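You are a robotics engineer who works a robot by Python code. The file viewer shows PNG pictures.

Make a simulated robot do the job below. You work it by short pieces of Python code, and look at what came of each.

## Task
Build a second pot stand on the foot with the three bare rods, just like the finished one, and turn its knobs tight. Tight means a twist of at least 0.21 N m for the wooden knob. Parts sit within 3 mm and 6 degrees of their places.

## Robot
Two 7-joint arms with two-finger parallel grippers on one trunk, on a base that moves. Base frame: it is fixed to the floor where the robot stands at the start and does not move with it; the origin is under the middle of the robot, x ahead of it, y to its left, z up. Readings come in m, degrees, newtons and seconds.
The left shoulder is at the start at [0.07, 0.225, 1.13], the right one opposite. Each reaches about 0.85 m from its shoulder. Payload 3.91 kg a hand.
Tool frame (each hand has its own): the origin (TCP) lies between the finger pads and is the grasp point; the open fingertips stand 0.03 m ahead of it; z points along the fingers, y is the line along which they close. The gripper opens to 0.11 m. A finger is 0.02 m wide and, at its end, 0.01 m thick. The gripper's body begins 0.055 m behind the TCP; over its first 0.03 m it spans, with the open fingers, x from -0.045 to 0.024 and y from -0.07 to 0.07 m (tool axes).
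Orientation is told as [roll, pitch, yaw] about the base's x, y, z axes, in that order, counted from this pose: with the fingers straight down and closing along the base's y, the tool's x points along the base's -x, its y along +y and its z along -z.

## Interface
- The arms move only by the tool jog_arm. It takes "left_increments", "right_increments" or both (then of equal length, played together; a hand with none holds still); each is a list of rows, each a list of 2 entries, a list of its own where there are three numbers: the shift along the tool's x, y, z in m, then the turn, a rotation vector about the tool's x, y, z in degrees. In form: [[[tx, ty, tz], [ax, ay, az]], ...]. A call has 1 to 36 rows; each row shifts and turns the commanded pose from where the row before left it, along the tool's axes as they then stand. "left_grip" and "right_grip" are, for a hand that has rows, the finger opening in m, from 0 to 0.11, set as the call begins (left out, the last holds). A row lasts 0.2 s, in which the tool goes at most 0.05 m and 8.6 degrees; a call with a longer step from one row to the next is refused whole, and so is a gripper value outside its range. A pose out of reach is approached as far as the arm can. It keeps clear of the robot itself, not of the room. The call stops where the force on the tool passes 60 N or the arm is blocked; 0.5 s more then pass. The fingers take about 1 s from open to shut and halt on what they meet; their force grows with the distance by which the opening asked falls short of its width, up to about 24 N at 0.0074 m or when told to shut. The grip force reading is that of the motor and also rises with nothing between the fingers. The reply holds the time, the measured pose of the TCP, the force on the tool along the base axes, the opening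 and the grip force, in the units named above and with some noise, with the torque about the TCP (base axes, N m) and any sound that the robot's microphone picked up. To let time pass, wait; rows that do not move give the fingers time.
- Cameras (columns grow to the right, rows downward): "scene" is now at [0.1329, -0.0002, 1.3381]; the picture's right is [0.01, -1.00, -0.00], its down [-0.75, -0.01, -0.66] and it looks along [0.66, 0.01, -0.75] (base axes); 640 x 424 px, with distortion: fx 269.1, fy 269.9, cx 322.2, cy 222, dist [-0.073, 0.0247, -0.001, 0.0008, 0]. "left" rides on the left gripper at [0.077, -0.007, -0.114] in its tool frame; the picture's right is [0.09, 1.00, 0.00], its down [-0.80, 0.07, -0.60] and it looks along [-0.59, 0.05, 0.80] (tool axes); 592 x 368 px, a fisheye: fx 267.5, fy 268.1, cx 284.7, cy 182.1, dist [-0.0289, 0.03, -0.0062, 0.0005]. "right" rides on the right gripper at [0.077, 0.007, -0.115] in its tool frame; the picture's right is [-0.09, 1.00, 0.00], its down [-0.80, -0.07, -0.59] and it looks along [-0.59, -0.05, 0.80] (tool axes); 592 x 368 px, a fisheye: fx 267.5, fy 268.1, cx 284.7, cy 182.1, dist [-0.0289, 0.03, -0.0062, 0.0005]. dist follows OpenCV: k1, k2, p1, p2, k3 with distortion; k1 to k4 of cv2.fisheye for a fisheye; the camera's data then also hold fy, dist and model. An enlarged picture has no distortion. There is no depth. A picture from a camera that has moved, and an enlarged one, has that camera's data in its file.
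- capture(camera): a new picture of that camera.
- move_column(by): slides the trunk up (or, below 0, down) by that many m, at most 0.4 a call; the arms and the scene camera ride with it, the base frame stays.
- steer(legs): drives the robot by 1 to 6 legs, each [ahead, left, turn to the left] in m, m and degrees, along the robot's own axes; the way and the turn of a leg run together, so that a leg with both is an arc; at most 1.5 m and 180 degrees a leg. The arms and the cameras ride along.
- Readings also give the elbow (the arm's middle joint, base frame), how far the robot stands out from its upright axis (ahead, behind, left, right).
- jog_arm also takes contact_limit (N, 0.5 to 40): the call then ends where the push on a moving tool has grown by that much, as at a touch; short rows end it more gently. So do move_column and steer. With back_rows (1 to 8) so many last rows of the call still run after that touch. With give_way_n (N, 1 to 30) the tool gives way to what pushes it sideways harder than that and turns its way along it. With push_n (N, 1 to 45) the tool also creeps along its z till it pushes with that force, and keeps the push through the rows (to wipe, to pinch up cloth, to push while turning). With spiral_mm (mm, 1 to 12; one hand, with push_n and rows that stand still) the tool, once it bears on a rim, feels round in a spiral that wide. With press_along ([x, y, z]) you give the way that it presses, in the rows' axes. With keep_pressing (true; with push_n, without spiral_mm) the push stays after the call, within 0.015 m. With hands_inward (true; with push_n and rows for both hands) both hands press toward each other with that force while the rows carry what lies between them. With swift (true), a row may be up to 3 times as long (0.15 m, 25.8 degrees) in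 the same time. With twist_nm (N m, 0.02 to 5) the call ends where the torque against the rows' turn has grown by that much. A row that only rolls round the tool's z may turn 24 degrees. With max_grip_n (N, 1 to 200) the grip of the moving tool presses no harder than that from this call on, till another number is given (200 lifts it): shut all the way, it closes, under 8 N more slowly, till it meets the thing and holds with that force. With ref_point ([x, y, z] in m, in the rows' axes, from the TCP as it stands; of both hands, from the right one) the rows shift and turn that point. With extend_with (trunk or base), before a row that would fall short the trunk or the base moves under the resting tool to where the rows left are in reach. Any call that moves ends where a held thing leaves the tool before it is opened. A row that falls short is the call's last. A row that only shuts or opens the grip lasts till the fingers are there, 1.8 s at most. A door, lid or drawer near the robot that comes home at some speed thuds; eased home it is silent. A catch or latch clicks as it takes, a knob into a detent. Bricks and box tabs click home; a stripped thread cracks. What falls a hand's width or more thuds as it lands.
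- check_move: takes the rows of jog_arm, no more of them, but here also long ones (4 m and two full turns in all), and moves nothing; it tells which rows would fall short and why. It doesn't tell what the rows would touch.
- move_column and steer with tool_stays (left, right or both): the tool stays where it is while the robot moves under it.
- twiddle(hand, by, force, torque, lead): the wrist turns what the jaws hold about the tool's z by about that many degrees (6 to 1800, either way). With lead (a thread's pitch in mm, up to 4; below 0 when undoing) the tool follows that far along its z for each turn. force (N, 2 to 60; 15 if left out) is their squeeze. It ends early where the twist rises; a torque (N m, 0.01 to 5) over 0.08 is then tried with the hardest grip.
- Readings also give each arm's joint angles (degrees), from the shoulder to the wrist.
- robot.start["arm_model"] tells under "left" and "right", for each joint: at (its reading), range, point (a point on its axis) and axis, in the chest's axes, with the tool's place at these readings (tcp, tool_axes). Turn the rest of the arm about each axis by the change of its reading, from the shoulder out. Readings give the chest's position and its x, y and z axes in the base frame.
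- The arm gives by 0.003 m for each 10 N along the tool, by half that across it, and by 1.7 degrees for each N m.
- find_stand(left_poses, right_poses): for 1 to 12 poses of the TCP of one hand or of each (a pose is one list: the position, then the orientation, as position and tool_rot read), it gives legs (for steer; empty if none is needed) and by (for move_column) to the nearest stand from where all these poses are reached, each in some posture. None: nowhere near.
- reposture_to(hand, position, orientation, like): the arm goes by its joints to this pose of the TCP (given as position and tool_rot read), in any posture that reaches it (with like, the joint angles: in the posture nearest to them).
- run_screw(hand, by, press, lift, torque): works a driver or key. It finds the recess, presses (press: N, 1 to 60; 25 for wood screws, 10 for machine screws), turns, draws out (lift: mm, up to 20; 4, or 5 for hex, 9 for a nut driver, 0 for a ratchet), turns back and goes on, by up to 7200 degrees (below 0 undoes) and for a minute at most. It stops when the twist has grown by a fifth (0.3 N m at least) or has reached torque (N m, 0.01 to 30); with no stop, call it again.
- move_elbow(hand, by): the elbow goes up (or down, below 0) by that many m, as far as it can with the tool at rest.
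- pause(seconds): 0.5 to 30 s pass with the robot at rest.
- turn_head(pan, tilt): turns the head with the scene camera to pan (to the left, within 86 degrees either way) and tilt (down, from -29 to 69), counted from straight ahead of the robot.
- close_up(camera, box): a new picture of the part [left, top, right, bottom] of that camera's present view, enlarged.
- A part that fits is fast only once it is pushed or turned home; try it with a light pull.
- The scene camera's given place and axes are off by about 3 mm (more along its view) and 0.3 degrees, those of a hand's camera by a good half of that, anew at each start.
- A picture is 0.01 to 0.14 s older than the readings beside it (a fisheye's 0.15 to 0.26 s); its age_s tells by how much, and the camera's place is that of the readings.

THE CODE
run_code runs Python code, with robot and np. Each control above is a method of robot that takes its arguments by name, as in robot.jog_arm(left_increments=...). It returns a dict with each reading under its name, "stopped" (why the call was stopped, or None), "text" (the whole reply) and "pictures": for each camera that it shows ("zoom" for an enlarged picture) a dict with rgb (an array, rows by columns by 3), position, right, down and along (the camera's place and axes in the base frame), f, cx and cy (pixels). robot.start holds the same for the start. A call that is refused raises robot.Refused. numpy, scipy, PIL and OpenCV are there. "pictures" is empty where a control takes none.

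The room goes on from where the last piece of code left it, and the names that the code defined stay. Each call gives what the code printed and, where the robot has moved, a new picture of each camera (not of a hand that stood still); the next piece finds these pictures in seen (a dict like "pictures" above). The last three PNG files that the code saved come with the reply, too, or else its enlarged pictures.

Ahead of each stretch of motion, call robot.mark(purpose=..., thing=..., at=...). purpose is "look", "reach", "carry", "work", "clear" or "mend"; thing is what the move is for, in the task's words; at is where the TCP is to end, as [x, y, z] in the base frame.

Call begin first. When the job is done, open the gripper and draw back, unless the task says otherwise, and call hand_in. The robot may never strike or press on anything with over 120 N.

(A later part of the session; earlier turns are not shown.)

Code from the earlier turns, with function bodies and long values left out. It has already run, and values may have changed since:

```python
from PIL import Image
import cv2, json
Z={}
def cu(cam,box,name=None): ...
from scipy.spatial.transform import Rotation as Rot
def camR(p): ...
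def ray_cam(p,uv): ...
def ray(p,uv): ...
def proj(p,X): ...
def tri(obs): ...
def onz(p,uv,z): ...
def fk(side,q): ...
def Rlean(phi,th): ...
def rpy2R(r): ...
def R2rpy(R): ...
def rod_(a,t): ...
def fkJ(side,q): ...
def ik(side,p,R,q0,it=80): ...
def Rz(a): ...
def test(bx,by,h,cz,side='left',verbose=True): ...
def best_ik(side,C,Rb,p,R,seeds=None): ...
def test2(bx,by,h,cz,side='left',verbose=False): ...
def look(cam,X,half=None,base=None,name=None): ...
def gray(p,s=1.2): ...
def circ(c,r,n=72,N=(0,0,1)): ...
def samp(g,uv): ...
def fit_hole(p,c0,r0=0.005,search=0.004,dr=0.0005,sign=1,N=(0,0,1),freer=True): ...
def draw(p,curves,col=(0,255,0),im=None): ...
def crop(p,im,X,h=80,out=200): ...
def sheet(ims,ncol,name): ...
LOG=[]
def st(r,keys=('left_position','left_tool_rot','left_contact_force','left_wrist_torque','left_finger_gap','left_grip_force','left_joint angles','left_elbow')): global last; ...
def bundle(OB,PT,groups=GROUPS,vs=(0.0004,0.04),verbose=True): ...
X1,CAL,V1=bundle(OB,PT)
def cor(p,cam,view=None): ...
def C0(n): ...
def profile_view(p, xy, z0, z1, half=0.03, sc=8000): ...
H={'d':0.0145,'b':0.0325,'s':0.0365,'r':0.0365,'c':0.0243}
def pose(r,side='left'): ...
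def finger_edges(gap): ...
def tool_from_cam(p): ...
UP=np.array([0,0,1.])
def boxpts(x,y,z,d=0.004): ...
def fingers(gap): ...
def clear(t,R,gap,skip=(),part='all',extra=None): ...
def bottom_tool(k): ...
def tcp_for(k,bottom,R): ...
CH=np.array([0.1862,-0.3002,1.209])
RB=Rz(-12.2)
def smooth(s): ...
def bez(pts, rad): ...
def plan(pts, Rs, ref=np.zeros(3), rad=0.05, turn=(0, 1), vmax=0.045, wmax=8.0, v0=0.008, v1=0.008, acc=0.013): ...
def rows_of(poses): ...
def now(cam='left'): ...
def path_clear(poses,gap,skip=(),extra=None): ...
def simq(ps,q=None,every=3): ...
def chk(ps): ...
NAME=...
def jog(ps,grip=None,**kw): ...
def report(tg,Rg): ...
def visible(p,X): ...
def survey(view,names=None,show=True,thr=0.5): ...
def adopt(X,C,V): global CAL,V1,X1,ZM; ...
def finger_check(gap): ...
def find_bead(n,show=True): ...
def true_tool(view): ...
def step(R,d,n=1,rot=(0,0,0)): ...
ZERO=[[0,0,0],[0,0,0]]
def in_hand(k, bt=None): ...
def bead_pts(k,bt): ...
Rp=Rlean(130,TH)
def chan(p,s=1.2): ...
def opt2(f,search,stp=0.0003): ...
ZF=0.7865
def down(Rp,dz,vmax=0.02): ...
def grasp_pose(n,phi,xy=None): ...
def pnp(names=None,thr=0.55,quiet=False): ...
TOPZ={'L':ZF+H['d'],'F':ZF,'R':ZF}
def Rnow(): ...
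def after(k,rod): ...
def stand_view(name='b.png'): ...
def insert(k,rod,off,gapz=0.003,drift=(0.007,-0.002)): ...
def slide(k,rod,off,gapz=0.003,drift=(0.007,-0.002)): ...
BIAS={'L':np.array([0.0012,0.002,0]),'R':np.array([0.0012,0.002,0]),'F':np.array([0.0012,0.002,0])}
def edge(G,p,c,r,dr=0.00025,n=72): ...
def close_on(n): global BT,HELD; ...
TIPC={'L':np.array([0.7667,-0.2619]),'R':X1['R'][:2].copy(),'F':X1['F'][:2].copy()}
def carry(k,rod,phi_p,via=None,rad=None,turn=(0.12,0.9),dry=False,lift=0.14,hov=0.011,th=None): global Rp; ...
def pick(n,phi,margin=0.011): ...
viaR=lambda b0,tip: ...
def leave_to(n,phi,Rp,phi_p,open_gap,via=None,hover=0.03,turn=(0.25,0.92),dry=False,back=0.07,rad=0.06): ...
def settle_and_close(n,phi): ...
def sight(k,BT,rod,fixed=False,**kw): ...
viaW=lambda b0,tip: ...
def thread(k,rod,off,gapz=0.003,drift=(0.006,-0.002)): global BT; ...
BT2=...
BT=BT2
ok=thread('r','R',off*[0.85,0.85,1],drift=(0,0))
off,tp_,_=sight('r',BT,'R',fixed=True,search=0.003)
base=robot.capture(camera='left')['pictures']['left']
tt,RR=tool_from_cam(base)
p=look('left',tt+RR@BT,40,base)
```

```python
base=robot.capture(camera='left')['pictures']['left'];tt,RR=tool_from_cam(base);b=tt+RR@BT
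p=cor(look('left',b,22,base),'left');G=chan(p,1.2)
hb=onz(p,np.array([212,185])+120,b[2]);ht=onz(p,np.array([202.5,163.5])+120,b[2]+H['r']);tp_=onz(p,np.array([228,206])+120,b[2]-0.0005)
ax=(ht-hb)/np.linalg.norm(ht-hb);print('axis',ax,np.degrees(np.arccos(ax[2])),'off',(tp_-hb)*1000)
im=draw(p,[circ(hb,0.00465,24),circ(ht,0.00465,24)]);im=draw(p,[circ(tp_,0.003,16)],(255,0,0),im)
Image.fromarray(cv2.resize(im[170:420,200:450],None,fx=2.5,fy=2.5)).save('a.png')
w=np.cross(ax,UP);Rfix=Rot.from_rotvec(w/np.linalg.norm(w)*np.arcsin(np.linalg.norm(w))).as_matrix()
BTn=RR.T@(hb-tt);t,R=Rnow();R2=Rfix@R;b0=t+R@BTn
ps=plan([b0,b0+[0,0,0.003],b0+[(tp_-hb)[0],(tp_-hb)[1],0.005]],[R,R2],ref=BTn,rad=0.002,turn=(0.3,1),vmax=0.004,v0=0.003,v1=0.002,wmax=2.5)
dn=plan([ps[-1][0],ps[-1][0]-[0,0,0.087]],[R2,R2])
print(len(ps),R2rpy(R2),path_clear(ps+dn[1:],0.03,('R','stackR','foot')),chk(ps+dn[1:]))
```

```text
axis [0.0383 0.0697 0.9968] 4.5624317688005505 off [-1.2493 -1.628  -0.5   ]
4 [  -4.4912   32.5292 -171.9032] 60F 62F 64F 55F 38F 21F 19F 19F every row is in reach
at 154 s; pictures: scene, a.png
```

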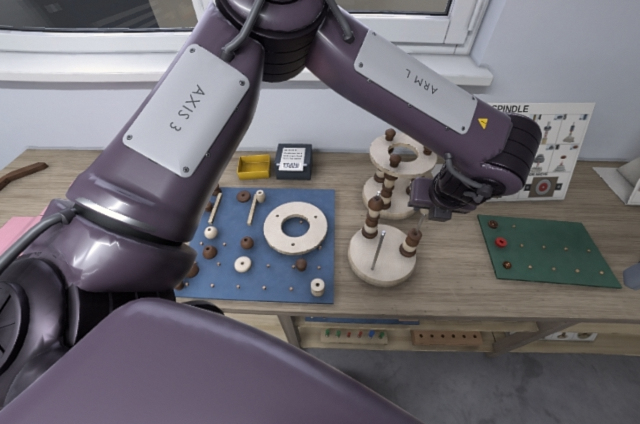

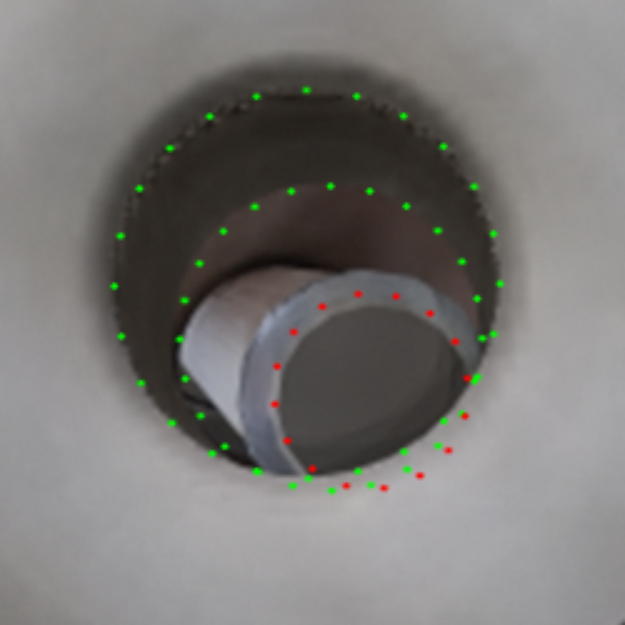

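```python
robot.mark(purpose='mend',thing=NAME['r'],at=ps[-1][0].round(4).tolist())
r=jog(ps+[ps[-1]]*2);BT=BTn
off,tp_,_=sight('r',BT,'R',fixed=True,search=0.003)
```

```text
t 155.7 stopped: None | position=[0.7325, -0.376, 0.9894] tool_rot=[-4.3, 32.8, -171.9] contact_force=[0.9, 0.1, -0.9] wrist_torque=[0.0, 0.0, 0.04] finger_gap=0.0274 grip_force=23.9 joint angles=[118.7, 1.0, -122.7, 91.9, -72.3, -2.1, 18.9] elbow=[0.5593, -0.1596, 1.3446]
hole [194.8 184.5] -1 tip [195.6 162.5] 0.47 shift mm [ 1.72  0.42 -1.79] tip at [ 0.7439 -0.373   0.9546] BT [-0.0101  0.0008  0.0331]
at 156 s; pictures: scene, left, a.png
```

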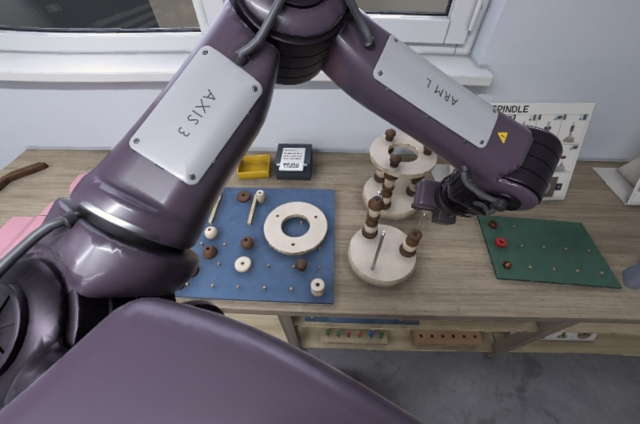

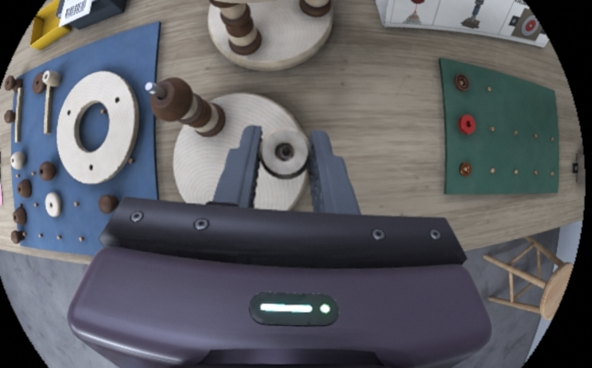

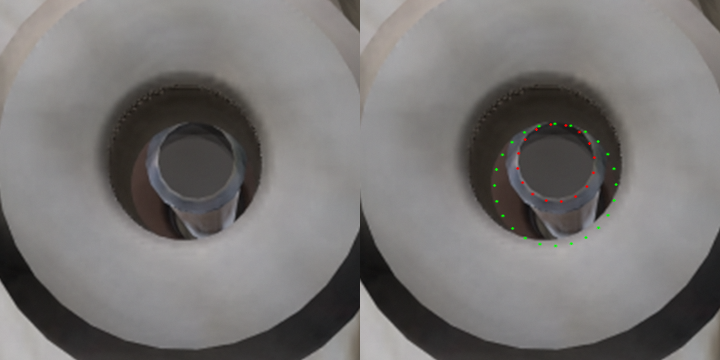

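```python
EXTRA={'L':np.array([0.0001,0.0005]),'R':np.array([0.0004,0.0010]),'F':np.array([0.0003,0.0006])}
def thread(k,rod,first=True,gapz=0.003,drift=(0,0),tol=0.0013):
    global BT,off
    t,R=Rnow();ex=EXTRA[rod] if first else np.zeros(2)
    if np.hypot(*off[:2])>0.0015:
        dz=min(0,off[2]+0.005);r=jog(step(R,[off[0]*0.9-ex[0],off[1]*0.9-ex[1],dz],2)+[ZERO]*2);ex=np.zeros(2)
        off,tp_,_=sight(k,BT,rod,fixed=True,search=0.0026)
        if np.hypot(*off[:2])>tol or np.linalg.norm(r['left_contact_force'])>2.5: print('CHECK');return False
    z1=max(-0.004,min(-0.0005,off[2]+0.003));rows=step(R,[off[0]*0.85-ex[0],off[1]*0.85-ex[1],z1])
    rows+=step(R,[0,0,off[2]-z1-0.012],3);r=jog(rows,contact_limit=7)
    if r['stopped']: print('STOPPED');off=None;return False
    off=None;zb=X1[rod][2]-0.012;goal=max(TOPZ[rod]+gapz,ZF+0.018);dz=zb-goal
    if dz>0.002:
        f=np.array(r['left_contact_force'][:2]);e=np.clip(f*0.00015,-0.0005,0.0005) if np.linalg.norm(f)>1.5 else 0*f
        ps=plan([np.zeros(3),[drift[0]*dz+e[0],drift[1]*dz+e[1],-dz]],[R,R],vmax=0.02,v0=0.005,v1=0.005,acc=0.006);c=chk(ps)
        if not c.startswith('every'): print(c);return False
        r=jog(ps)
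    t1,R1=now();print('bottom',t1+R1@BT,'goal',goal)
    return r['stopped'] is None and np.linalg.norm(r['left_contact_force'])<6
robot.mark(purpose='carry',thing=NAME['r'],at=(np.r_[X1['R'][:2],TOPZ['R']]-R2@BT).round(4).tolist())
ok=thread('r','R',first=False);stand_view('b.png')
```

```text
t 156.5 stopped: None | position=[0.734, -0.3763, 0.9886] tool_rot=[-4.3, 32.8, -171.9] contact_force=[-0.3, 0.1, 0.3] wrist_torque=[-0.03, 0.0, 0.03] finger_gap=0.0274 grip_force=24.3 joint angles=[118.6, 1.0, -122.8, 91.6, -72.1, -2.1, 18.6] elbow=[0.562, -0.1621, 1.3419]
hole [194.8 184.5] -1 tip [198.9 181.2] 0.65 shift mm [ 0.4  -0.2  -1.88] tip at [ 0.7423 -0.3735  0.9546] BT [-0.0101  0.0008  0.0331]
t 157.7 stopped: None | position=[0.7329, -0.3773, 0.9761] tool_rot=[-4.3, 32.8, -171.9] contact_force=[0.4, -0.7, 0.3] wrist_torque=[0.02, -0.02, -0.01] finger_gap=0.0274 grip_force=23.9 joint angles=[117.1, 0.5, -123.6, 91.2, -71.4, -3.4, 19.1] elbow=[0.561, -0.1662, 1.3369]
t 159.2 stopped: None | position=[0.7338, -0.3763, 0.9064] tool_rot=[-4.3, 32.8, -171.9] contact_force=[-0.2, 0.9, 0.0] wrist_torque=[0.0, -0.02, 0.0] finger_gap=0.0274 grip_force=24.0 joint angles=[108.8, -2.0, -127.7, 87.6, -67.4, -9.4, 20.3] elbow=[0.573, -0.1786, 1.2914]
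bottom [ 0.7421 -0.3734  0.8752] goal 0.8729999999999999
at 159 s; pictures: scene, left, a.png, b.png
```

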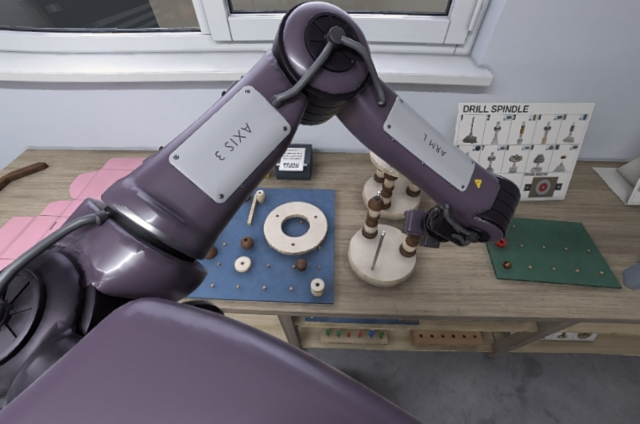

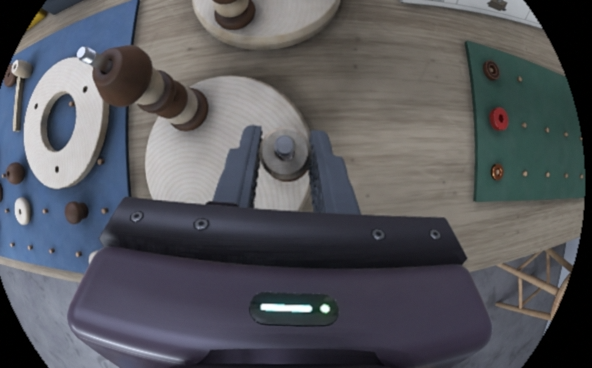

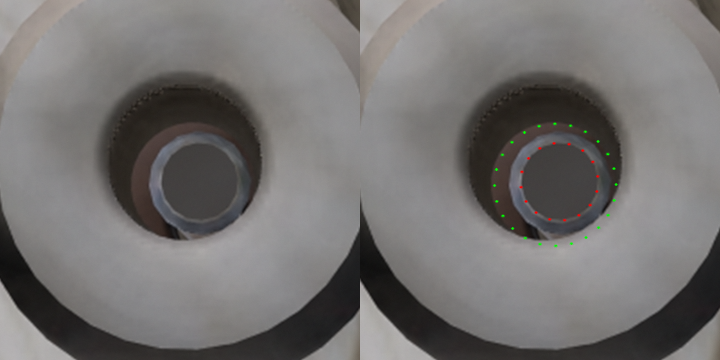

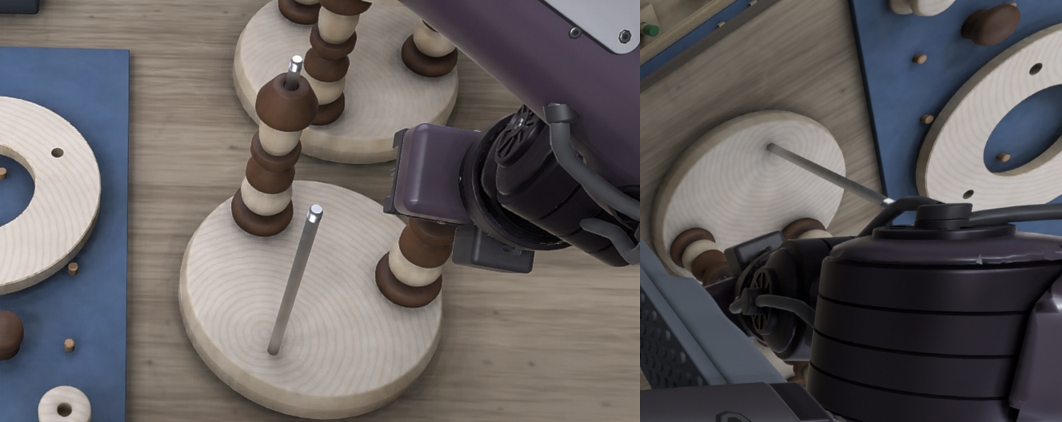

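```python
TIPC['R']=np.array([0.743,-0.3727]);X1['R'][:2]=TIPC['R'];BIAS['R']=np.array([-0.0008,-0.0002,0.002])
def settle_and_close(n,phi):
    k=n[0];tg,Rg=grasp_pose(n,phi);t,R=pnp();e=t-tg;print('at grasp err',(e*1000).round(1))
    if np.abs(e).max()>0.006: print('NOT CLOSED');return False
    if np.hypot(*e[:2])>0.0027 or e[2]>(0.002 if k in 'dc' else 0.0035):
        r=jog(step(R,-e*0.8)+[ZERO],contact_limit=3);t,R=pnp();e=t-tg;print('at grasp err',(e*1000).round(1))
        if np.hypot(*e[:2])>0.0027 or e[2]>(0.002 if k in 'dc' else 0.0035): print('NOT CLOSED');return False
    return close_on(n)
v=lambda t,tg:[np.r_[t[:2],1.025],np.r_[0.68,-0.04,1.02],tg+[0.02,-0.01,0.10]]
ps=leave_to('c2',176,Rp,190,0.052,via=v,rad=[(0.04,0.05),0.14,(0.1,0.04)],turn=(0.3,0.9),hover=0.03)
if ps:
    after('r','R');stand_view('c.png')
    if pick('c2',176):
        if carry('c','R',180,via=lambda b0,tip:[b0+[0,0,0.08],np.r_[0.69,-0.03,0.975],tip+[-0.01,0.07,0.05]],rad=[(0.035,0.08),0.14,0.1]):
            off,tp_,BT2=sight('c',BT,'R')
```

```text
20 14sta 19R 20R 22R 36R 54L 51L 62L 91sta 124sta 160sta 164xb 148xb 131xb 115xb 99c1 73c2 44c2 20c2 10c2
every row is in reach
t 160.2 stopped: None | position=[0.7339, -0.3762, 0.9063] tool_rot=[-4.4, 32.7, -171.9] contact_force=[0.6, 0.0, 0.6] wrist_torque=[-0.03, 0.01, 0.01] finger_gap=0.0514 grip_force=0.0 joint angles=[108.8, -2.0, -127.7, 87.5, -67.4, -9.4, 20.2] elbow=[0.573, -0.1786, 1.2914]
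t 165.3 stopped: None | position=[0.4905, 0.1559, 0.8301] tool_rot=[-0.1, 29.8, 175.8] contact_force=[0.2, -0.6, -0.4] wrist_torque=[0.0, 0.01, -0.01] finger_gap=0.0514 grip_force=0.0 joint angles=[84.1, 141.4, -124.0, 124.1, -26.2, -6.5, -111.5] elbow=[0.1223, 0.1492, 1.2209]
pnp n 3 shift [-1.05 -0.04 -0.48] [ 0.03  0.04 -0.01] cost 1.2
to go [ -1.   -0.5 -31.4] [-0.29 -0.24  0.1 ]
18peg 16peg
t 167.4 stopped: None | position=[0.49, 0.1564, 0.7995] tool_rot=[0.3, 30.0, 176.0] contact_force=[0.1, 0.3, 1.6] wrist_torque=[0.06, 0.03, 0.04] finger_gap=0.0519 grip_force=0.2 joint angles=[76.0, 131.7, -129.4, 120.2, -11.6, -5.4, -108.3] elbow=[0.1641, 0.1787, 1.2424]
pnp n 3 shift [-0.03 -1.77  0.99] [-0.04 -0.    0.12] cost 1.7
at grasp err [ 1.2 -0.4 -0.6]
t 168.7 stopped: None | position=[0.4901, 0.1565, 0.7996] tool_rot=[0.4, 30.2, 176.1] contact_force=[0.2, 0.8, 2.2] wrist_torque=[-0.02, 0.01, 0.03] finger_gap=0.0388 grip_force=24.4 joint angles=[76.0, 131.8, -129.6, 120.2, -11.2, -5.3, -108.4] elbow=[0.163, 0.1743, 1.2419]
top in tool [ 0.002  -0.0003  0.0111] [ 0.0023 -0.0009  0.0113] 0.99
19 -0peg 13kB 33kB 65c1 88c1 101xb 118xb 136xb 156xb 162sta 126sta 97sta 69L 51L 49L 52R 42R 28R 20R
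every row is in reach
t 174.0 stopped: None | position=[0.7379, -0.3723, 0.9959] tool_rot=[-0.2, 29.7, 179.8] contact_force=[-0.2, 0.9, -0.1] wrist_torque=[0.01, -0.01, 0.0] finger_gap=0.0388 grip_force=23.8 joint angles=[113.6, 13.3, -114.2, 96.2, -71.2, -8.9, 3.8] elbow=[0.5757, -0.103, 1.3229]
cam-pose err mm [ 3.12  0.64 -2.48] deg [ 0.13  0.2  -0.09] | reading err [ 2.9   1.2  -4.57] [ 0.17  0.3  -0.1 ]
hole [192.9 182.3] 0.73 tip [203.6 189.5] 0.78 shift mm [ -0.71  -1.3  -10.5 ] tip at [ 0.7445 -0.3735  0.9546] BT [-0.0102 -0.0006  0.0321]
at 174 s; pictures: scene, left, c.png, b.png, a.png
```

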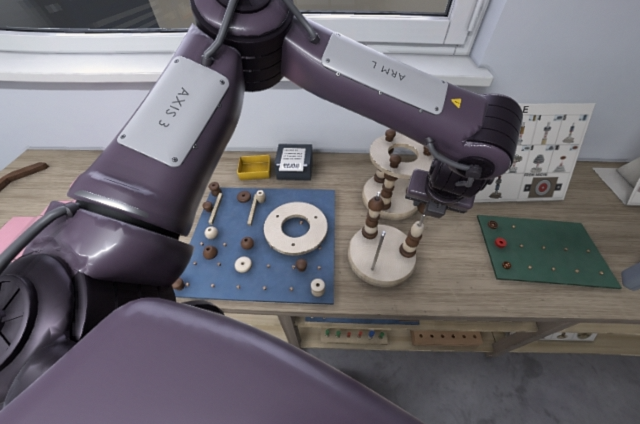

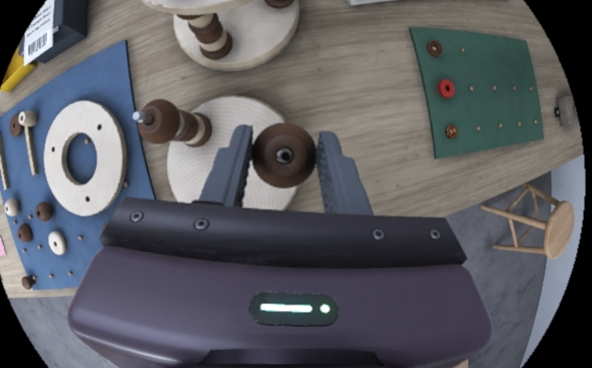

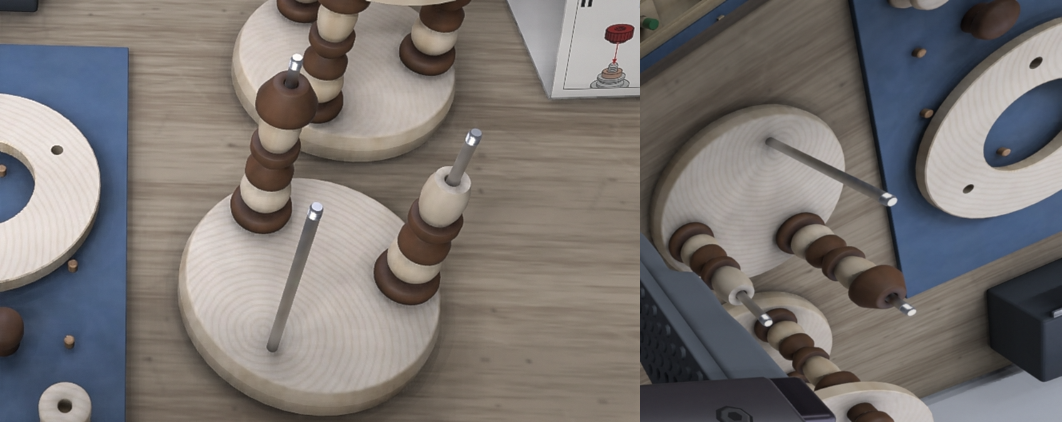

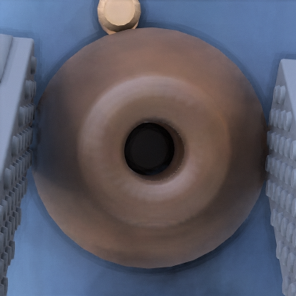

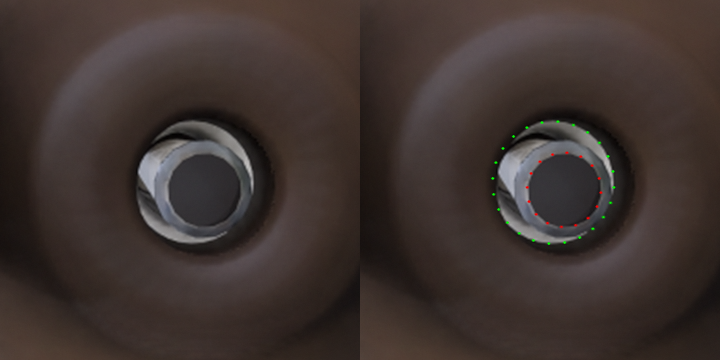

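```python
BT=BT2
if thread('c','R'):
    v=lambda t,tg:[np.r_[t[:2],1.025],np.r_[0.76,-0.08,1.02],tg+[0,0,0.11]]
    ps=leave_to('d1',116,Rp,180,0.057,via=v,rad=[(0.035,0.05),0.14,(0.1,0.045)],turn=(0.2,0.88),hover=0.03)
    if ps: after('c','R');stand_view('c.png')
```

```text
t 175.4 stopped: None | position=[0.7364, -0.3748, 0.975] tool_rot=[-0.2, 29.7, 179.8] contact_force=[0.0, -0.9, 0.1] wrist_torque=[0.01, 0.02, 0.05] finger_gap=0.0388 grip_force=23.8 joint angles=[112.2, 12.0, -116.4, 95.8, -68.9, -10.3, 4.7] elbow=[0.5813, -0.1068, 1.3134]
t 177.2 stopped: None | position=[0.7351, -0.3753, 0.9396] tool_rot=[-0.1, 29.8, 180.1] contact_force=[2.9, 0.4, 0.5] wrist_torque=[0.02, -0.07, 0.0] finger_gap=0.0388 grip_force=23.7 joint angles=[108.6, 11.0, -118.3, 94.8, -66.7, -13.7, 5.1] elbow=[0.5879, -0.1178, 1.2958]
bottom [ 0.7437 -0.374   0.9097] goal 0.9094999999999999
18 13sta 21R 26R 36R 40L 39L 42L 69L 100sta 133sta 164rin 138r1 116r1 97r1 75box 51box 32d1 20d1
every row is in reach
t 178.3 stopped: None | position=[0.7346, -0.3755, 0.9411] tool_rot=[-0.2, 29.7, 179.7] contact_force=[0.6, 0.3, -0.6] wrist_torque=[0.02, 0.04, -0.03] finger_gap=0.0567 grip_force=0.1 joint angles=[108.6, 10.8, -118.2, 94.7, -66.8, -13.6, 5.2] elbow=[0.5866, -0.1163, 1.2968]
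t 182.9 stopped: None | position=[0.7752, 0.1644, 0.8304] tool_rot=[0.0, 30.1, 116.1] contact_force=[0.6, 0.1, 0.6] wrist_torque=[-0.03, -0.02, 0.01] finger_gap=0.0567 grip_force=0.1 joint angles=[87.3, 72.5, -122.2, 54.6, -41.8, 44.7, -144.5] elbow=[0.4632, 0.1584, 1.1956]
at 183 s; pictures: scene, left, c.png
```

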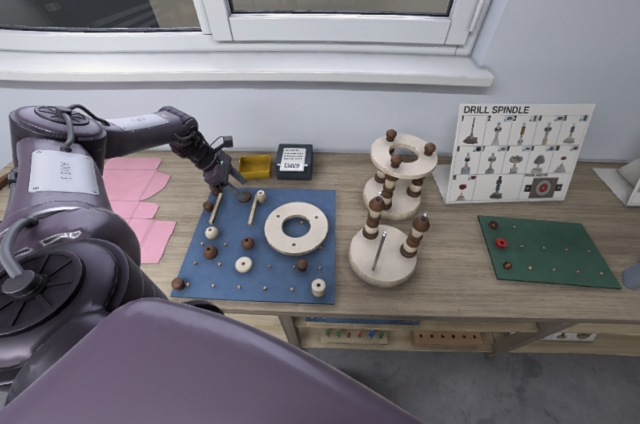

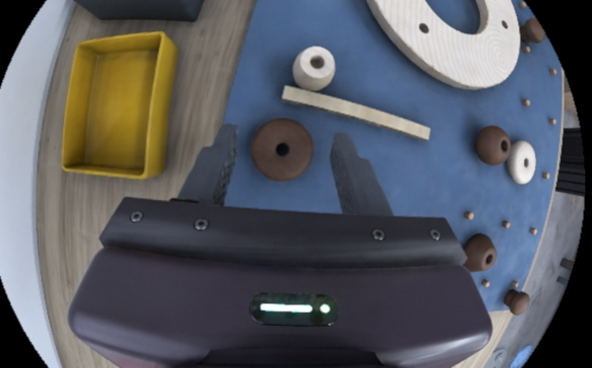

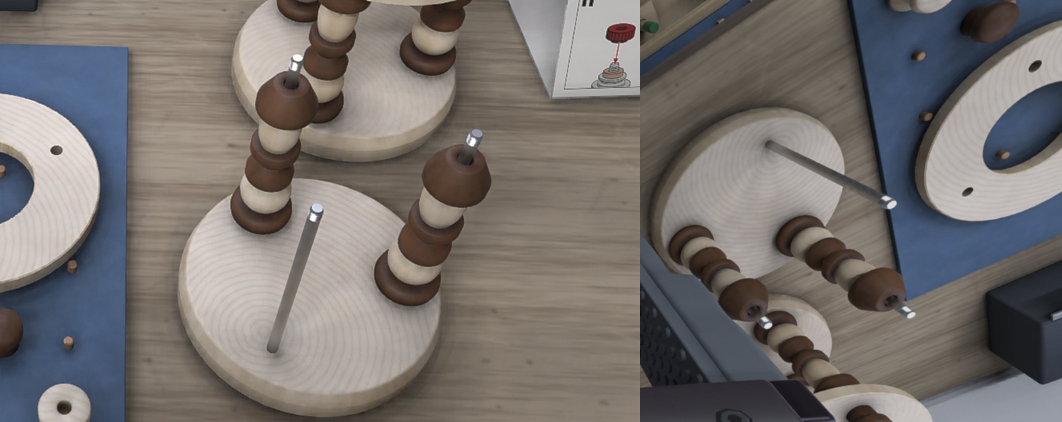

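```python
BIAS['F']=np.array([0.0003,0.001,0.002])
if pick('d1',116):
    if carry('d','F',138,lift=0.13): off,tp_,BT2=sight('d',BT,'F',search=0.003)
```

```text
pnp n 6 shift [-0.99  1.21 -0.48] [ 0.07 -0.    0.06] cost 4.2
to go [  2.2  -1.4 -30.3] [ 0.12  0.2  -0.14]
15bar 14bar
t 184.8 stopped: None | position=[0.7779, 0.1634, 0.7988] tool_rot=[0.1, 29.7, 116.2] contact_force=[-0.2, -0.7, 1.5] wrist_torque=[-0.03, -0.02, -0.01] finger_gap=0.0567 grip_force=0.1 joint angles=[80.1, 69.3, -120.7, 50.7, -35.6, 46.2, -141.5] elbow=[0.4728, 0.1493, 1.1768]
pnp n 5 shift [-1.2  -0.    1.02] [ 0.02 -0.04  0.03] cost 4.6
at grasp err [-0.1 -0.4  0.1]
t 186.4 stopped: None | position=[0.7775, 0.1634, 0.7992] tool_rot=[0.4, 29.7, 116.3] contact_force=[-0.2, -1.1, 1.6] wrist_torque=[-0.03, 0.06, -0.02] finger_gap=0.0442 grip_force=23.7 joint angles=[80.0, 69.0, -120.9, 50.2, -35.7, 46.7, -141.4] elbow=[0.4728, 0.1482, 1.1787]
top in tool [-0.0027 -0.0001  0.0208] [-0.002  -0.001   0.0212] 0.96
16 12bar 20bar 31r1 62r1 93r1 116r1 140r1 159rin 150sta 119sta 97sta 78F 51F 40F 30F 22F
every row is in reach
t 190.8 stopped: None | position=[0.6514, -0.2934, 0.999] tool_rot=[0.1, 30.1, 137.7] contact_force=[0.4, 0.2, 0.5] wrist_torque=[0.02, -0.03, 0.01] finger_gap=0.0442 grip_force=23.4 joint angles=[112.3, 49.9, -109.2, 128.7, -59.1, -12.5, -43.3] elbow=[0.535, 0.0786, 1.2832]
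cam-pose err mm [-0.4  -1.88 -1.71] deg [-0.22 -0.06 -0.34] | reading err [-0.08 -1.6  -2.56] [-0.13 -0.02 -0.35]
hole [194.5 170.3] 0.82 tip [164.6 179. ] 0.52 shift mm [  0.62   2.04 -11.32] tip at [ 0.6586 -0.2972  0.9547] BT [-0.0093 -0.0006  0.0337]
at 191 s; pictures: scene, left, b.png, a.png
```

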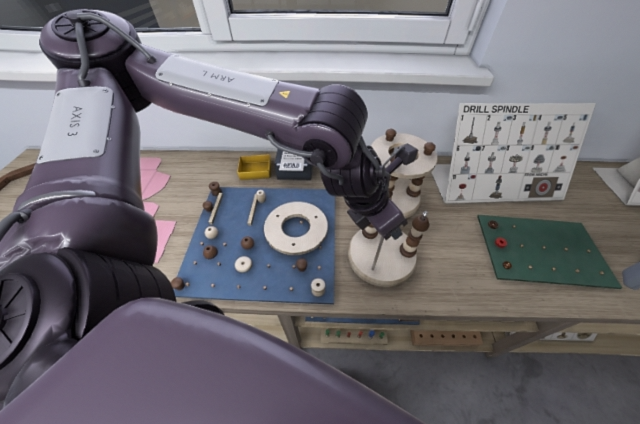

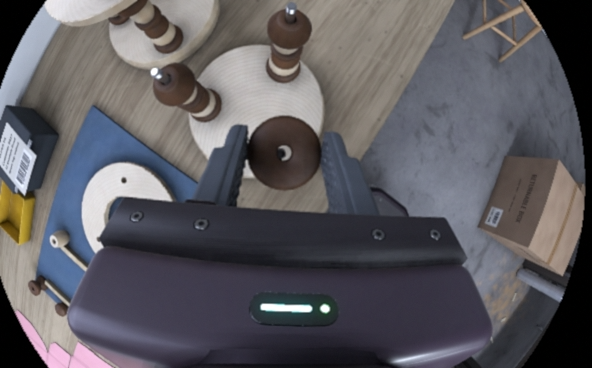

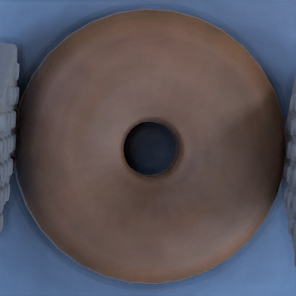

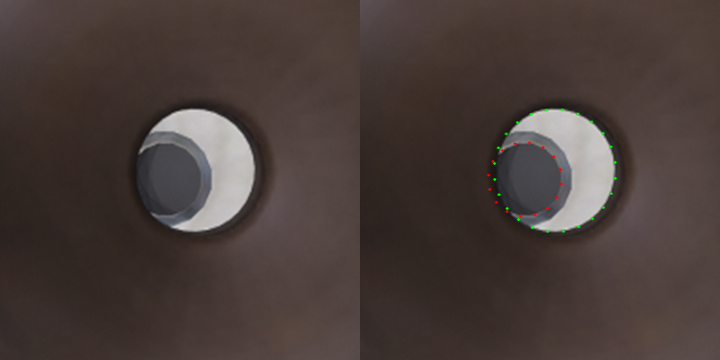

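```python
TIPC['F']=np.array([0.658,-0.2972]);X1['F'][:2]=TIPC['F'];BT=BT2
if thread('d','F',drift=(0.003,0)):
    ps=leave_to('b1',182,Rp,138,0.054,hover=0.033)
    if ps: after('d','F');stand_view('c.png')
```

```text
t 191.7 stopped: None | position=[0.6521, -0.2918, 0.9925] tool_rot=[0.2, 30.1, 137.8] contact_force=[-0.5, -0.6, -0.4] wrist_torque=[0.02, 0.0, 0.01] finger_gap=0.0442 grip_force=24.4 joint angles=[111.4, 50.4, -109.8, 128.7, -58.4, -13.4, -44.2] elbow=[0.5323, 0.0803, 1.2754]
hole [194.5 178.4] -1 tip [189.1 172.8] 0.72 shift mm [ 0.47 -0.07 -4.82] tip at [ 0.6584 -0.2971  0.9547] BT [-0.0093 -0.0006  0.0337]
t 192.9 stopped: None | position=[0.6526, -0.2922, 0.9755] tool_rot=[0.2, 30.1, 137.7] contact_force=[-0.7, 0.3, 0.0] wrist_torque=[-0.01, -0.01, 0.0] finger_gap=0.0442 grip_force=24.0 joint angles=[109.0, 50.0, -111.0, 128.1, -56.5, -16.1, -45.6] elbow=[0.5375, 0.0764, 1.2703]
t 195.1 stopped: None | position=[0.6526, -0.2917, 0.8366] tool_rot=[0.2, 30.1, 137.7] contact_force=[0.2, -0.7, 0.9] wrist_torque=[-0.02, 0.0, 0.01] finger_gap=0.0442 grip_force=24.1 joint angles=[90.4, 46.2, -121.1, 117.5, -34.6, -30.1, -62.6] elbow=[0.5575, 0.0612, 1.2047]
bottom [ 0.658  -0.297   0.8038] goal 0.8045
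15 18F 23F 34F 59F 55xs 55xs 60kC 61kC 58xb 58xb 58xb 56b1 38b1 20b1 11b1
every row is in reach
t 196.1 stopped: None | position=[0.6529, -0.2903, 0.8356] tool_rot=[0.3, 30.1, 137.7] contact_force=[0.0, -0.3, -0.8] wrist_torque=[0.01, 0.0, -0.03] finger_gap=0.0542 grip_force=0.1 joint angles=[90.5, 46.3, -121.1, 117.7, -34.7, -30.0, -62.5] elbow=[0.5563, 0.0565, 1.2013]
t 200.2 stopped: None | position=[0.6056, 0.1661, 0.8401] tool_rot=[-0.5, 30.1, -178.0] contact_force=[0.5, 0.2, 0.3] wrist_torque=[0.06, 0.02, -0.01] finger_gap=0.0542 grip_force=0.0 joint angles=[98.9, 124.2, -122.7, 114.5, -37.3, -14.9, -95.0] elbow=[0.2026, 0.1883, 1.1731]
at 200 s; pictures: scene, left, a.png, c.png
```

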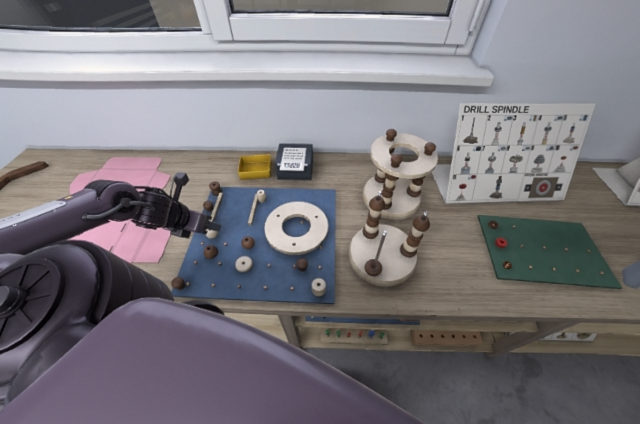

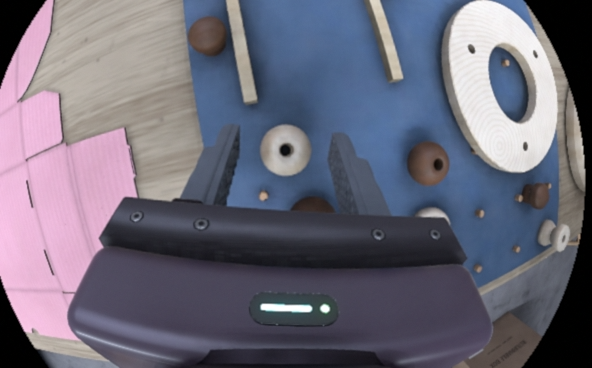

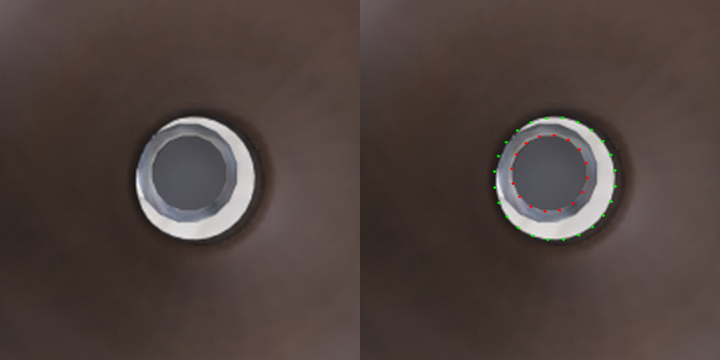

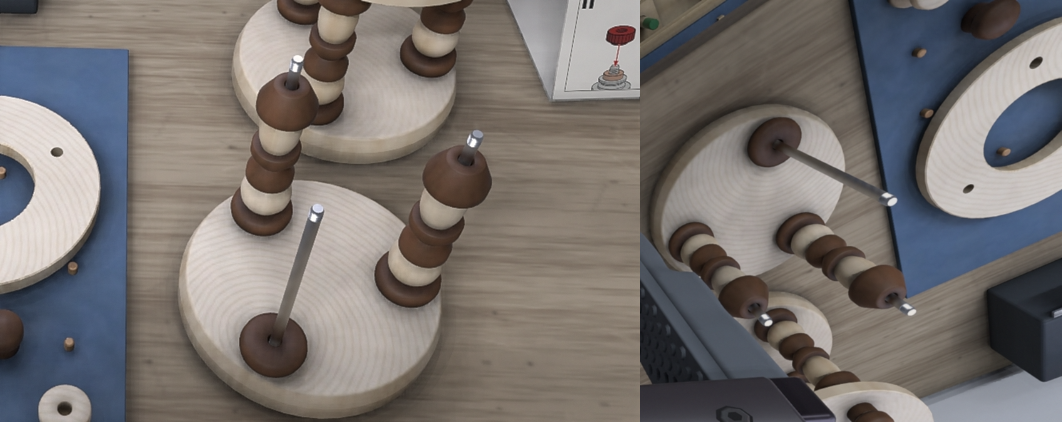

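```python
BIAS['F']=np.array([0.0005,0.002,0.002])
viaF=lambda b0,tip:[b0+[0,0,0.10],np.r_[0.69,-0.08,0.975],tip+[0.01,0.07,0.048]]
if pick('b1',182):
    if carry('b','F',140,via=viaF,rad=[(0.06,0.08),0.14,0.1],turn=(0.1,0.8)): off,tp_,BT2=sight('b',BT,'F')
```

```text
pnp n 4 shift [-0.07  1.18 -1.97] [0.08 0.02 0.13] cost 3.9
to go [  2.3  -0.6 -36.8] [-0.51  0.1  -0.32]
15bar 13bar
t 202.2 stopped: None | position=[0.6082, 0.1666, 0.8012] tool_rot=[0.2, 30.1, -178.1] contact_force=[0.0, -0.5, -0.4] wrist_torque=[-0.03, -0.03, -0.02] finger_gap=0.0482 grip_force=0.0 joint angles=[101.0, 120.4, -131.9, 109.6, -29.6, -14.0, -97.0] elbow=[0.2214, 0.1952, 1.1693]
pnp n 3 shift [-1.84  0.5   2.38] [-0.01  0.03  0.16] cost 2.9
at grasp err [-0.3 -0.9  1.9]
t 203.2 stopped: None | position=[0.6083, 0.167, 0.8013] tool_rot=[0.3, 29.8, -178.1] contact_force=[0.0, 0.3, -0.3] wrist_torque=[-0.01, -0.02, -0.01] finger_gap=0.0351 grip_force=24.4 joint angles=[101.0, 120.3, -131.8, 109.4, -29.8, -13.8, -96.9] elbow=[0.225, 0.1954, 1.1665]
top in tool [ 0.0049 -0.0009  0.0071] [ 0.0055 -0.0009  0.0075] 0.79
16 16bar 21c1 42c1 75c1 94xb 110xb 127xb 149xb 166sta 138sta 112sta 84F 56F 41F 26F 18F
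every row is in reach
t 207.6 stopped: None | position=[0.6535, -0.2904, 1.0041] tool_rot=[0.1, 30.3, 140.1] contact_force=[-0.5, -0.1, -0.6] wrist_torque=[0.01, 0.0, 0.01] finger_gap=0.0351 grip_force=23.9 joint angles=[102.9, 51.1, -97.2, 128.2, -67.3, -14.9, -42.1] elbow=[0.5392, 0.0787, 1.2512]
cam-pose err mm [ 1.5  -1.65 -0.48] deg [-0.26 -0.15  0.12] | reading err [1.38 0.23 0.17] [-0.26 -0.17  0.05]
hole [191.9 190.8] 0.4 tip [196.8 176. ] 0.44 shift mm [  0.33  -1.36 -12.55] tip at [ 0.66   -0.2979  0.9547] BT [-0.0119 -0.0006  0.035 ]
at 208 s; pictures: scene, left, b.png, a.png
```

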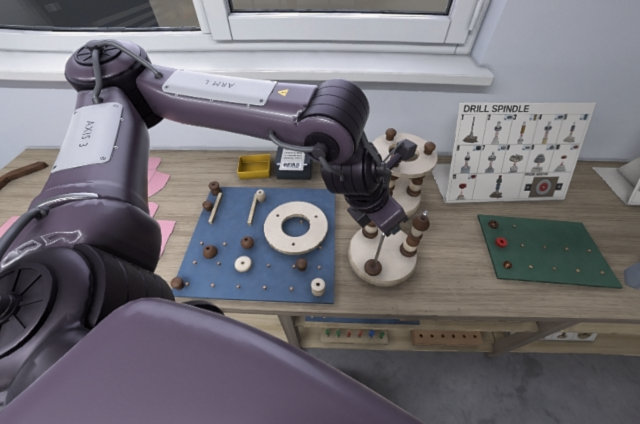

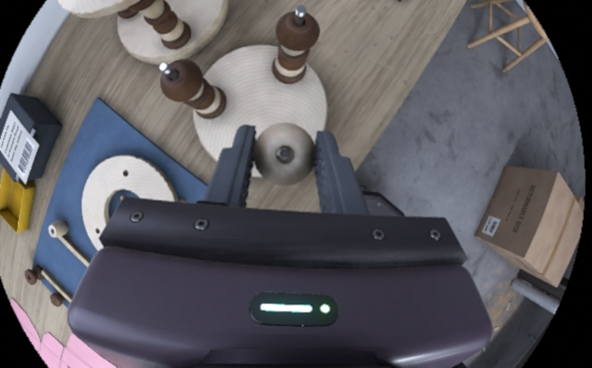

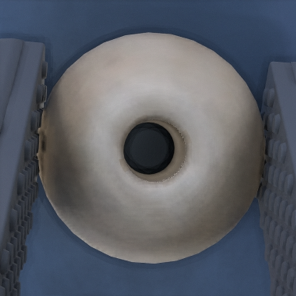

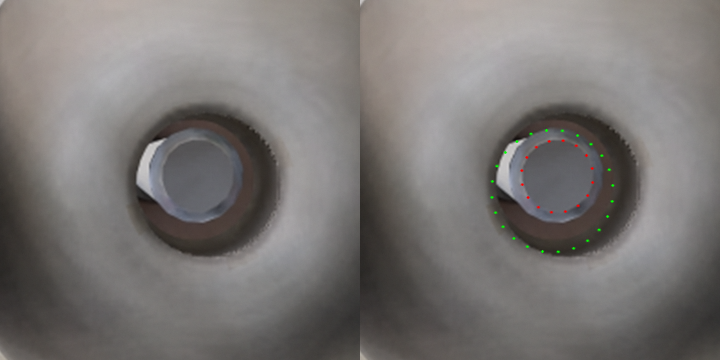

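```python
off,tp_,BT=sight('b',BT,'F',manual_hole=(195,178.5))
EXTRA['F']=np.array([0.0,0.0004])
if thread('b','F',drift=(0.003,0)):
    for phi in (222,228,234):
        tg,Rg=grasp_pose('sA',phi);print(phi,clear(tg,Rg,0.0444,('sA',)),clear(tg+[0,0,0.004],Rg,0.0444,('sA',)),best_ik('left',CH,RB,tg,Rg)[:2])
    leave_to('sA',228,Rp,140,0.046,hover=0.038,dry=True)
```

```text
hole [195.  178.5] -1 tip [196.8 175.8] 0.5 shift mm [ -0.29  -0.62 -12.55] tip at [ 0.66   -0.2979  0.9547] BT [-0.0111 -0.0004  0.0355]
t 209.0 stopped: None | position=[0.6528, -0.2912, 0.9771] tool_rot=[0.2, 30.3, 140.1] contact_force=[-1.6, -2.1, 0.6] wrist_torque=[-0.04, 0.06, -0.05] finger_gap=0.0351 grip_force=24.2 joint angles=[99.4, 51.1, -100.2, 127.5, -63.2, -19.3, -44.7] elbow=[0.5387, 0.0819, 1.2408]
t 211.3 stopped: None | position=[0.6527, -0.2916, 0.8402] tool_rot=[0.0, 30.2, 140.1] contact_force=[-1.3, -1.3, 0.5] wrist_torque=[0.0, 0.0, 0.01] finger_gap=0.0351 grip_force=23.9 joint angles=[83.3, 48.4, -111.6, 117.6, -40.4, -33.1, -62.4] elbow=[0.5498, 0.0688, 1.1744]
bottom [ 0.6593 -0.2957  0.8046] goal 0.8045
222 (np.float64(0.0083), 'bar0_0') (np.float64(0.0098), 'bar0_0') (np.float64(44.97824621626759), array([ 64.5716,  80.9568, -95.6589,  73.5417, -39.0218, -17.6591, -44.1695]))
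228 (np.float64(0.0104), 'bar0_0') (np.float64(0.0119), 'bar0_0') (np.float64(41.395111424758305), array([ 65.1283,  79.0953, -95.1568,  72.2405, -42.6049, -20.0711, -37.8634]))
234 (np.float64(0.0125), 'bar0_0') (np.float64(0.0139), 'bar0_0') (np.float64(37.62039662276376), array([ 65.7483,  76.9688, -94.7339,  70.3869, -46.3796, -21.9846, -31.5541]))
19 13sta 17F 31F 57F 63xs 62kC 61kC 68rin 67rin 67rin 67rin 67rin 69rin 61r1 61r1 57sA 38sA 17sA 8sA
every row is in reach
at 211 s; pictures: scene, left, a.png
```

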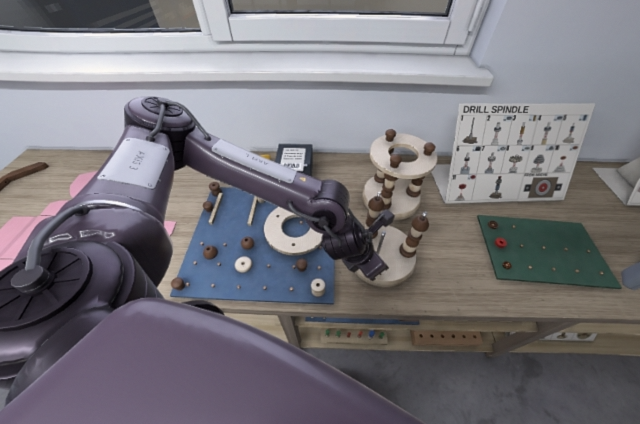

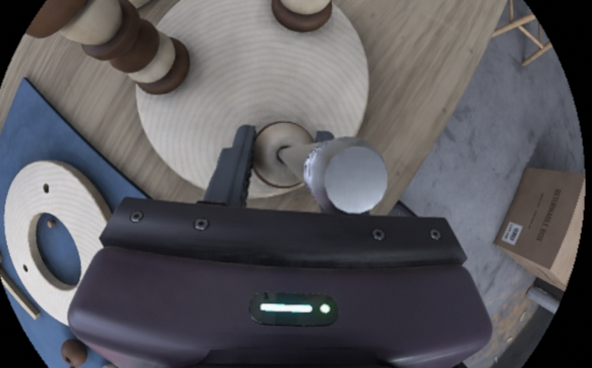

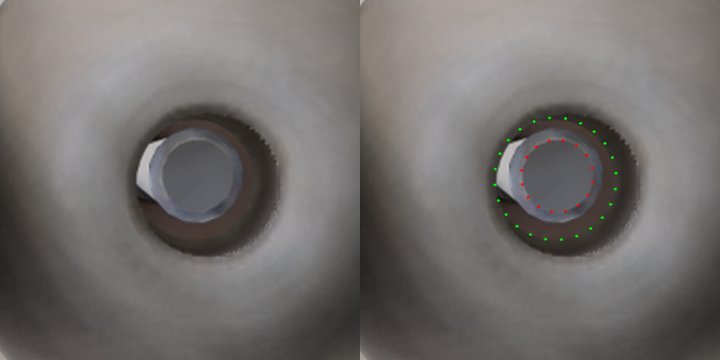

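```python
ps=leave_to('sA',228,Rp,140,0.046,hover=0.038)
if ps:
    after('b','F');stand_view('c.png');BIAS['F']=np.array([0.0002,0.0012,0.002])
    if pick('sA',228):
        if carry('s','F',142,lift=0.13,turn=(0.1,0.8)): off,tp_,BT2=sight('s',BT,'F',search=0.003)
```

```text
19 13sta 17F 31F 57F 63xs 62kC 61kC 68rin 67rin 67rin 67rin 67rin 69rin 61r1 61r1 57sA 38sA 17sA 8sA
every row is in reach
t 212.0 stopped: None | position=[0.6532, -0.2904, 0.8384] tool_rot=[0.0, 30.0, 140.2] contact_force=[0.6, 0.6, -0.3] wrist_torque=[-0.02, 0.03, -0.04] finger_gap=0.0462 grip_force=0.1 joint angles=[83.3, 48.5, -111.5, 117.6, -40.5, -33.0, -62.4] elbow=[0.5488, 0.0698, 1.1786]
t 217.0 stopped: None | position=[0.7646, 0.2503, 0.8393] tool_rot=[-0.1, 29.9, -132.1] contact_force=[0.2, -0.6, 0.0] wrist_torque=[0.02, 0.04, -0.02] finger_gap=0.0462 grip_force=0.1 joint angles=[85.8, 82.4, -111.9, 77.2, -47.2, -19.8, -36.1] elbow=[0.417, 0.1848, 1.1996]
pnp n 1 shift [0.07 0.46 0.99] [ 0.01 -0.    0.  ] cost 0.1
to go [ -0.8  -0.3 -39.5] [-0.12 -0.09  0.04]
12bar 11bar
t 219.0 stopped: None | position=[0.763, 0.2497, 0.7987] tool_rot=[-0.1, 29.9, -132.1] contact_force=[0.7, 0.3, 0.2] wrist_torque=[0.02, -0.01, 0.02] finger_gap=0.0462 grip_force=0.1 joint angles=[80.0, 78.5, -113.6, 73.5, -40.8, -18.3, -34.0] elbow=[0.4327, 0.1746, 1.1871]
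pnp n 1 shift [ 0.2  -0.05  1.01] [-0. -0.  0.] cost 0.0
at grasp err [ 0.2 -1.4 -0.6]
t 220.3 stopped: None | position=[0.7627, 0.2502, 0.799] tool_rot=[0.0, 29.9, -132.1] contact_force=[-0.2, 0.7, 0.1] wrist_torque=[-0.01, 0.01, 0.02] finger_gap=0.0329 grip_force=24.0 joint angles=[79.9, 78.7, -113.5, 73.6, -40.6, -18.3, -34.1] elbow=[0.4312, 0.1752, 1.1877]
top in tool [ 0.0104 -0.0006  0.004 ] [ 0.0095 -0.0008  0.0035] 0.95
19 -1bar 17bar 49kA 75kA 104kA 120r1 126r1 135r1 147r1 163rin 171rin 159sta 134sta 110sta 85F 55F 40F 26F 17F
every row is in reach
t 225.5 stopped: None | position=[0.6515, -0.2878, 0.9985] tool_rot=[0.1, 29.7, 142.5] contact_force=[0.2, -0.6, -0.8] wrist_torque=[-0.02, -0.02, 0.02] finger_gap=0.0329 grip_force=24.3 joint angles=[103.2, 50.5, -98.4, 128.5, -67.8, -15.9, -39.1] elbow=[0.5402, 0.0792, 1.2498]
cam-pose err mm [ 1.76  1.78 -3.34] deg [0.21 0.22 0.38] | reading err [ 2.34  1.9  -3.96] [0.12 0.29 0.45]
hole [195.9 199.9] 0.7 tip [224.5 180. ] 0.56 shift mm [-0.21 -3.1  -9.61] tip at [ 0.6586 -0.2964  0.9547] BT [-0.009  -0.0005  0.035 ]
at 225 s; pictures: scene, left, c.png, b.png, a.png
```

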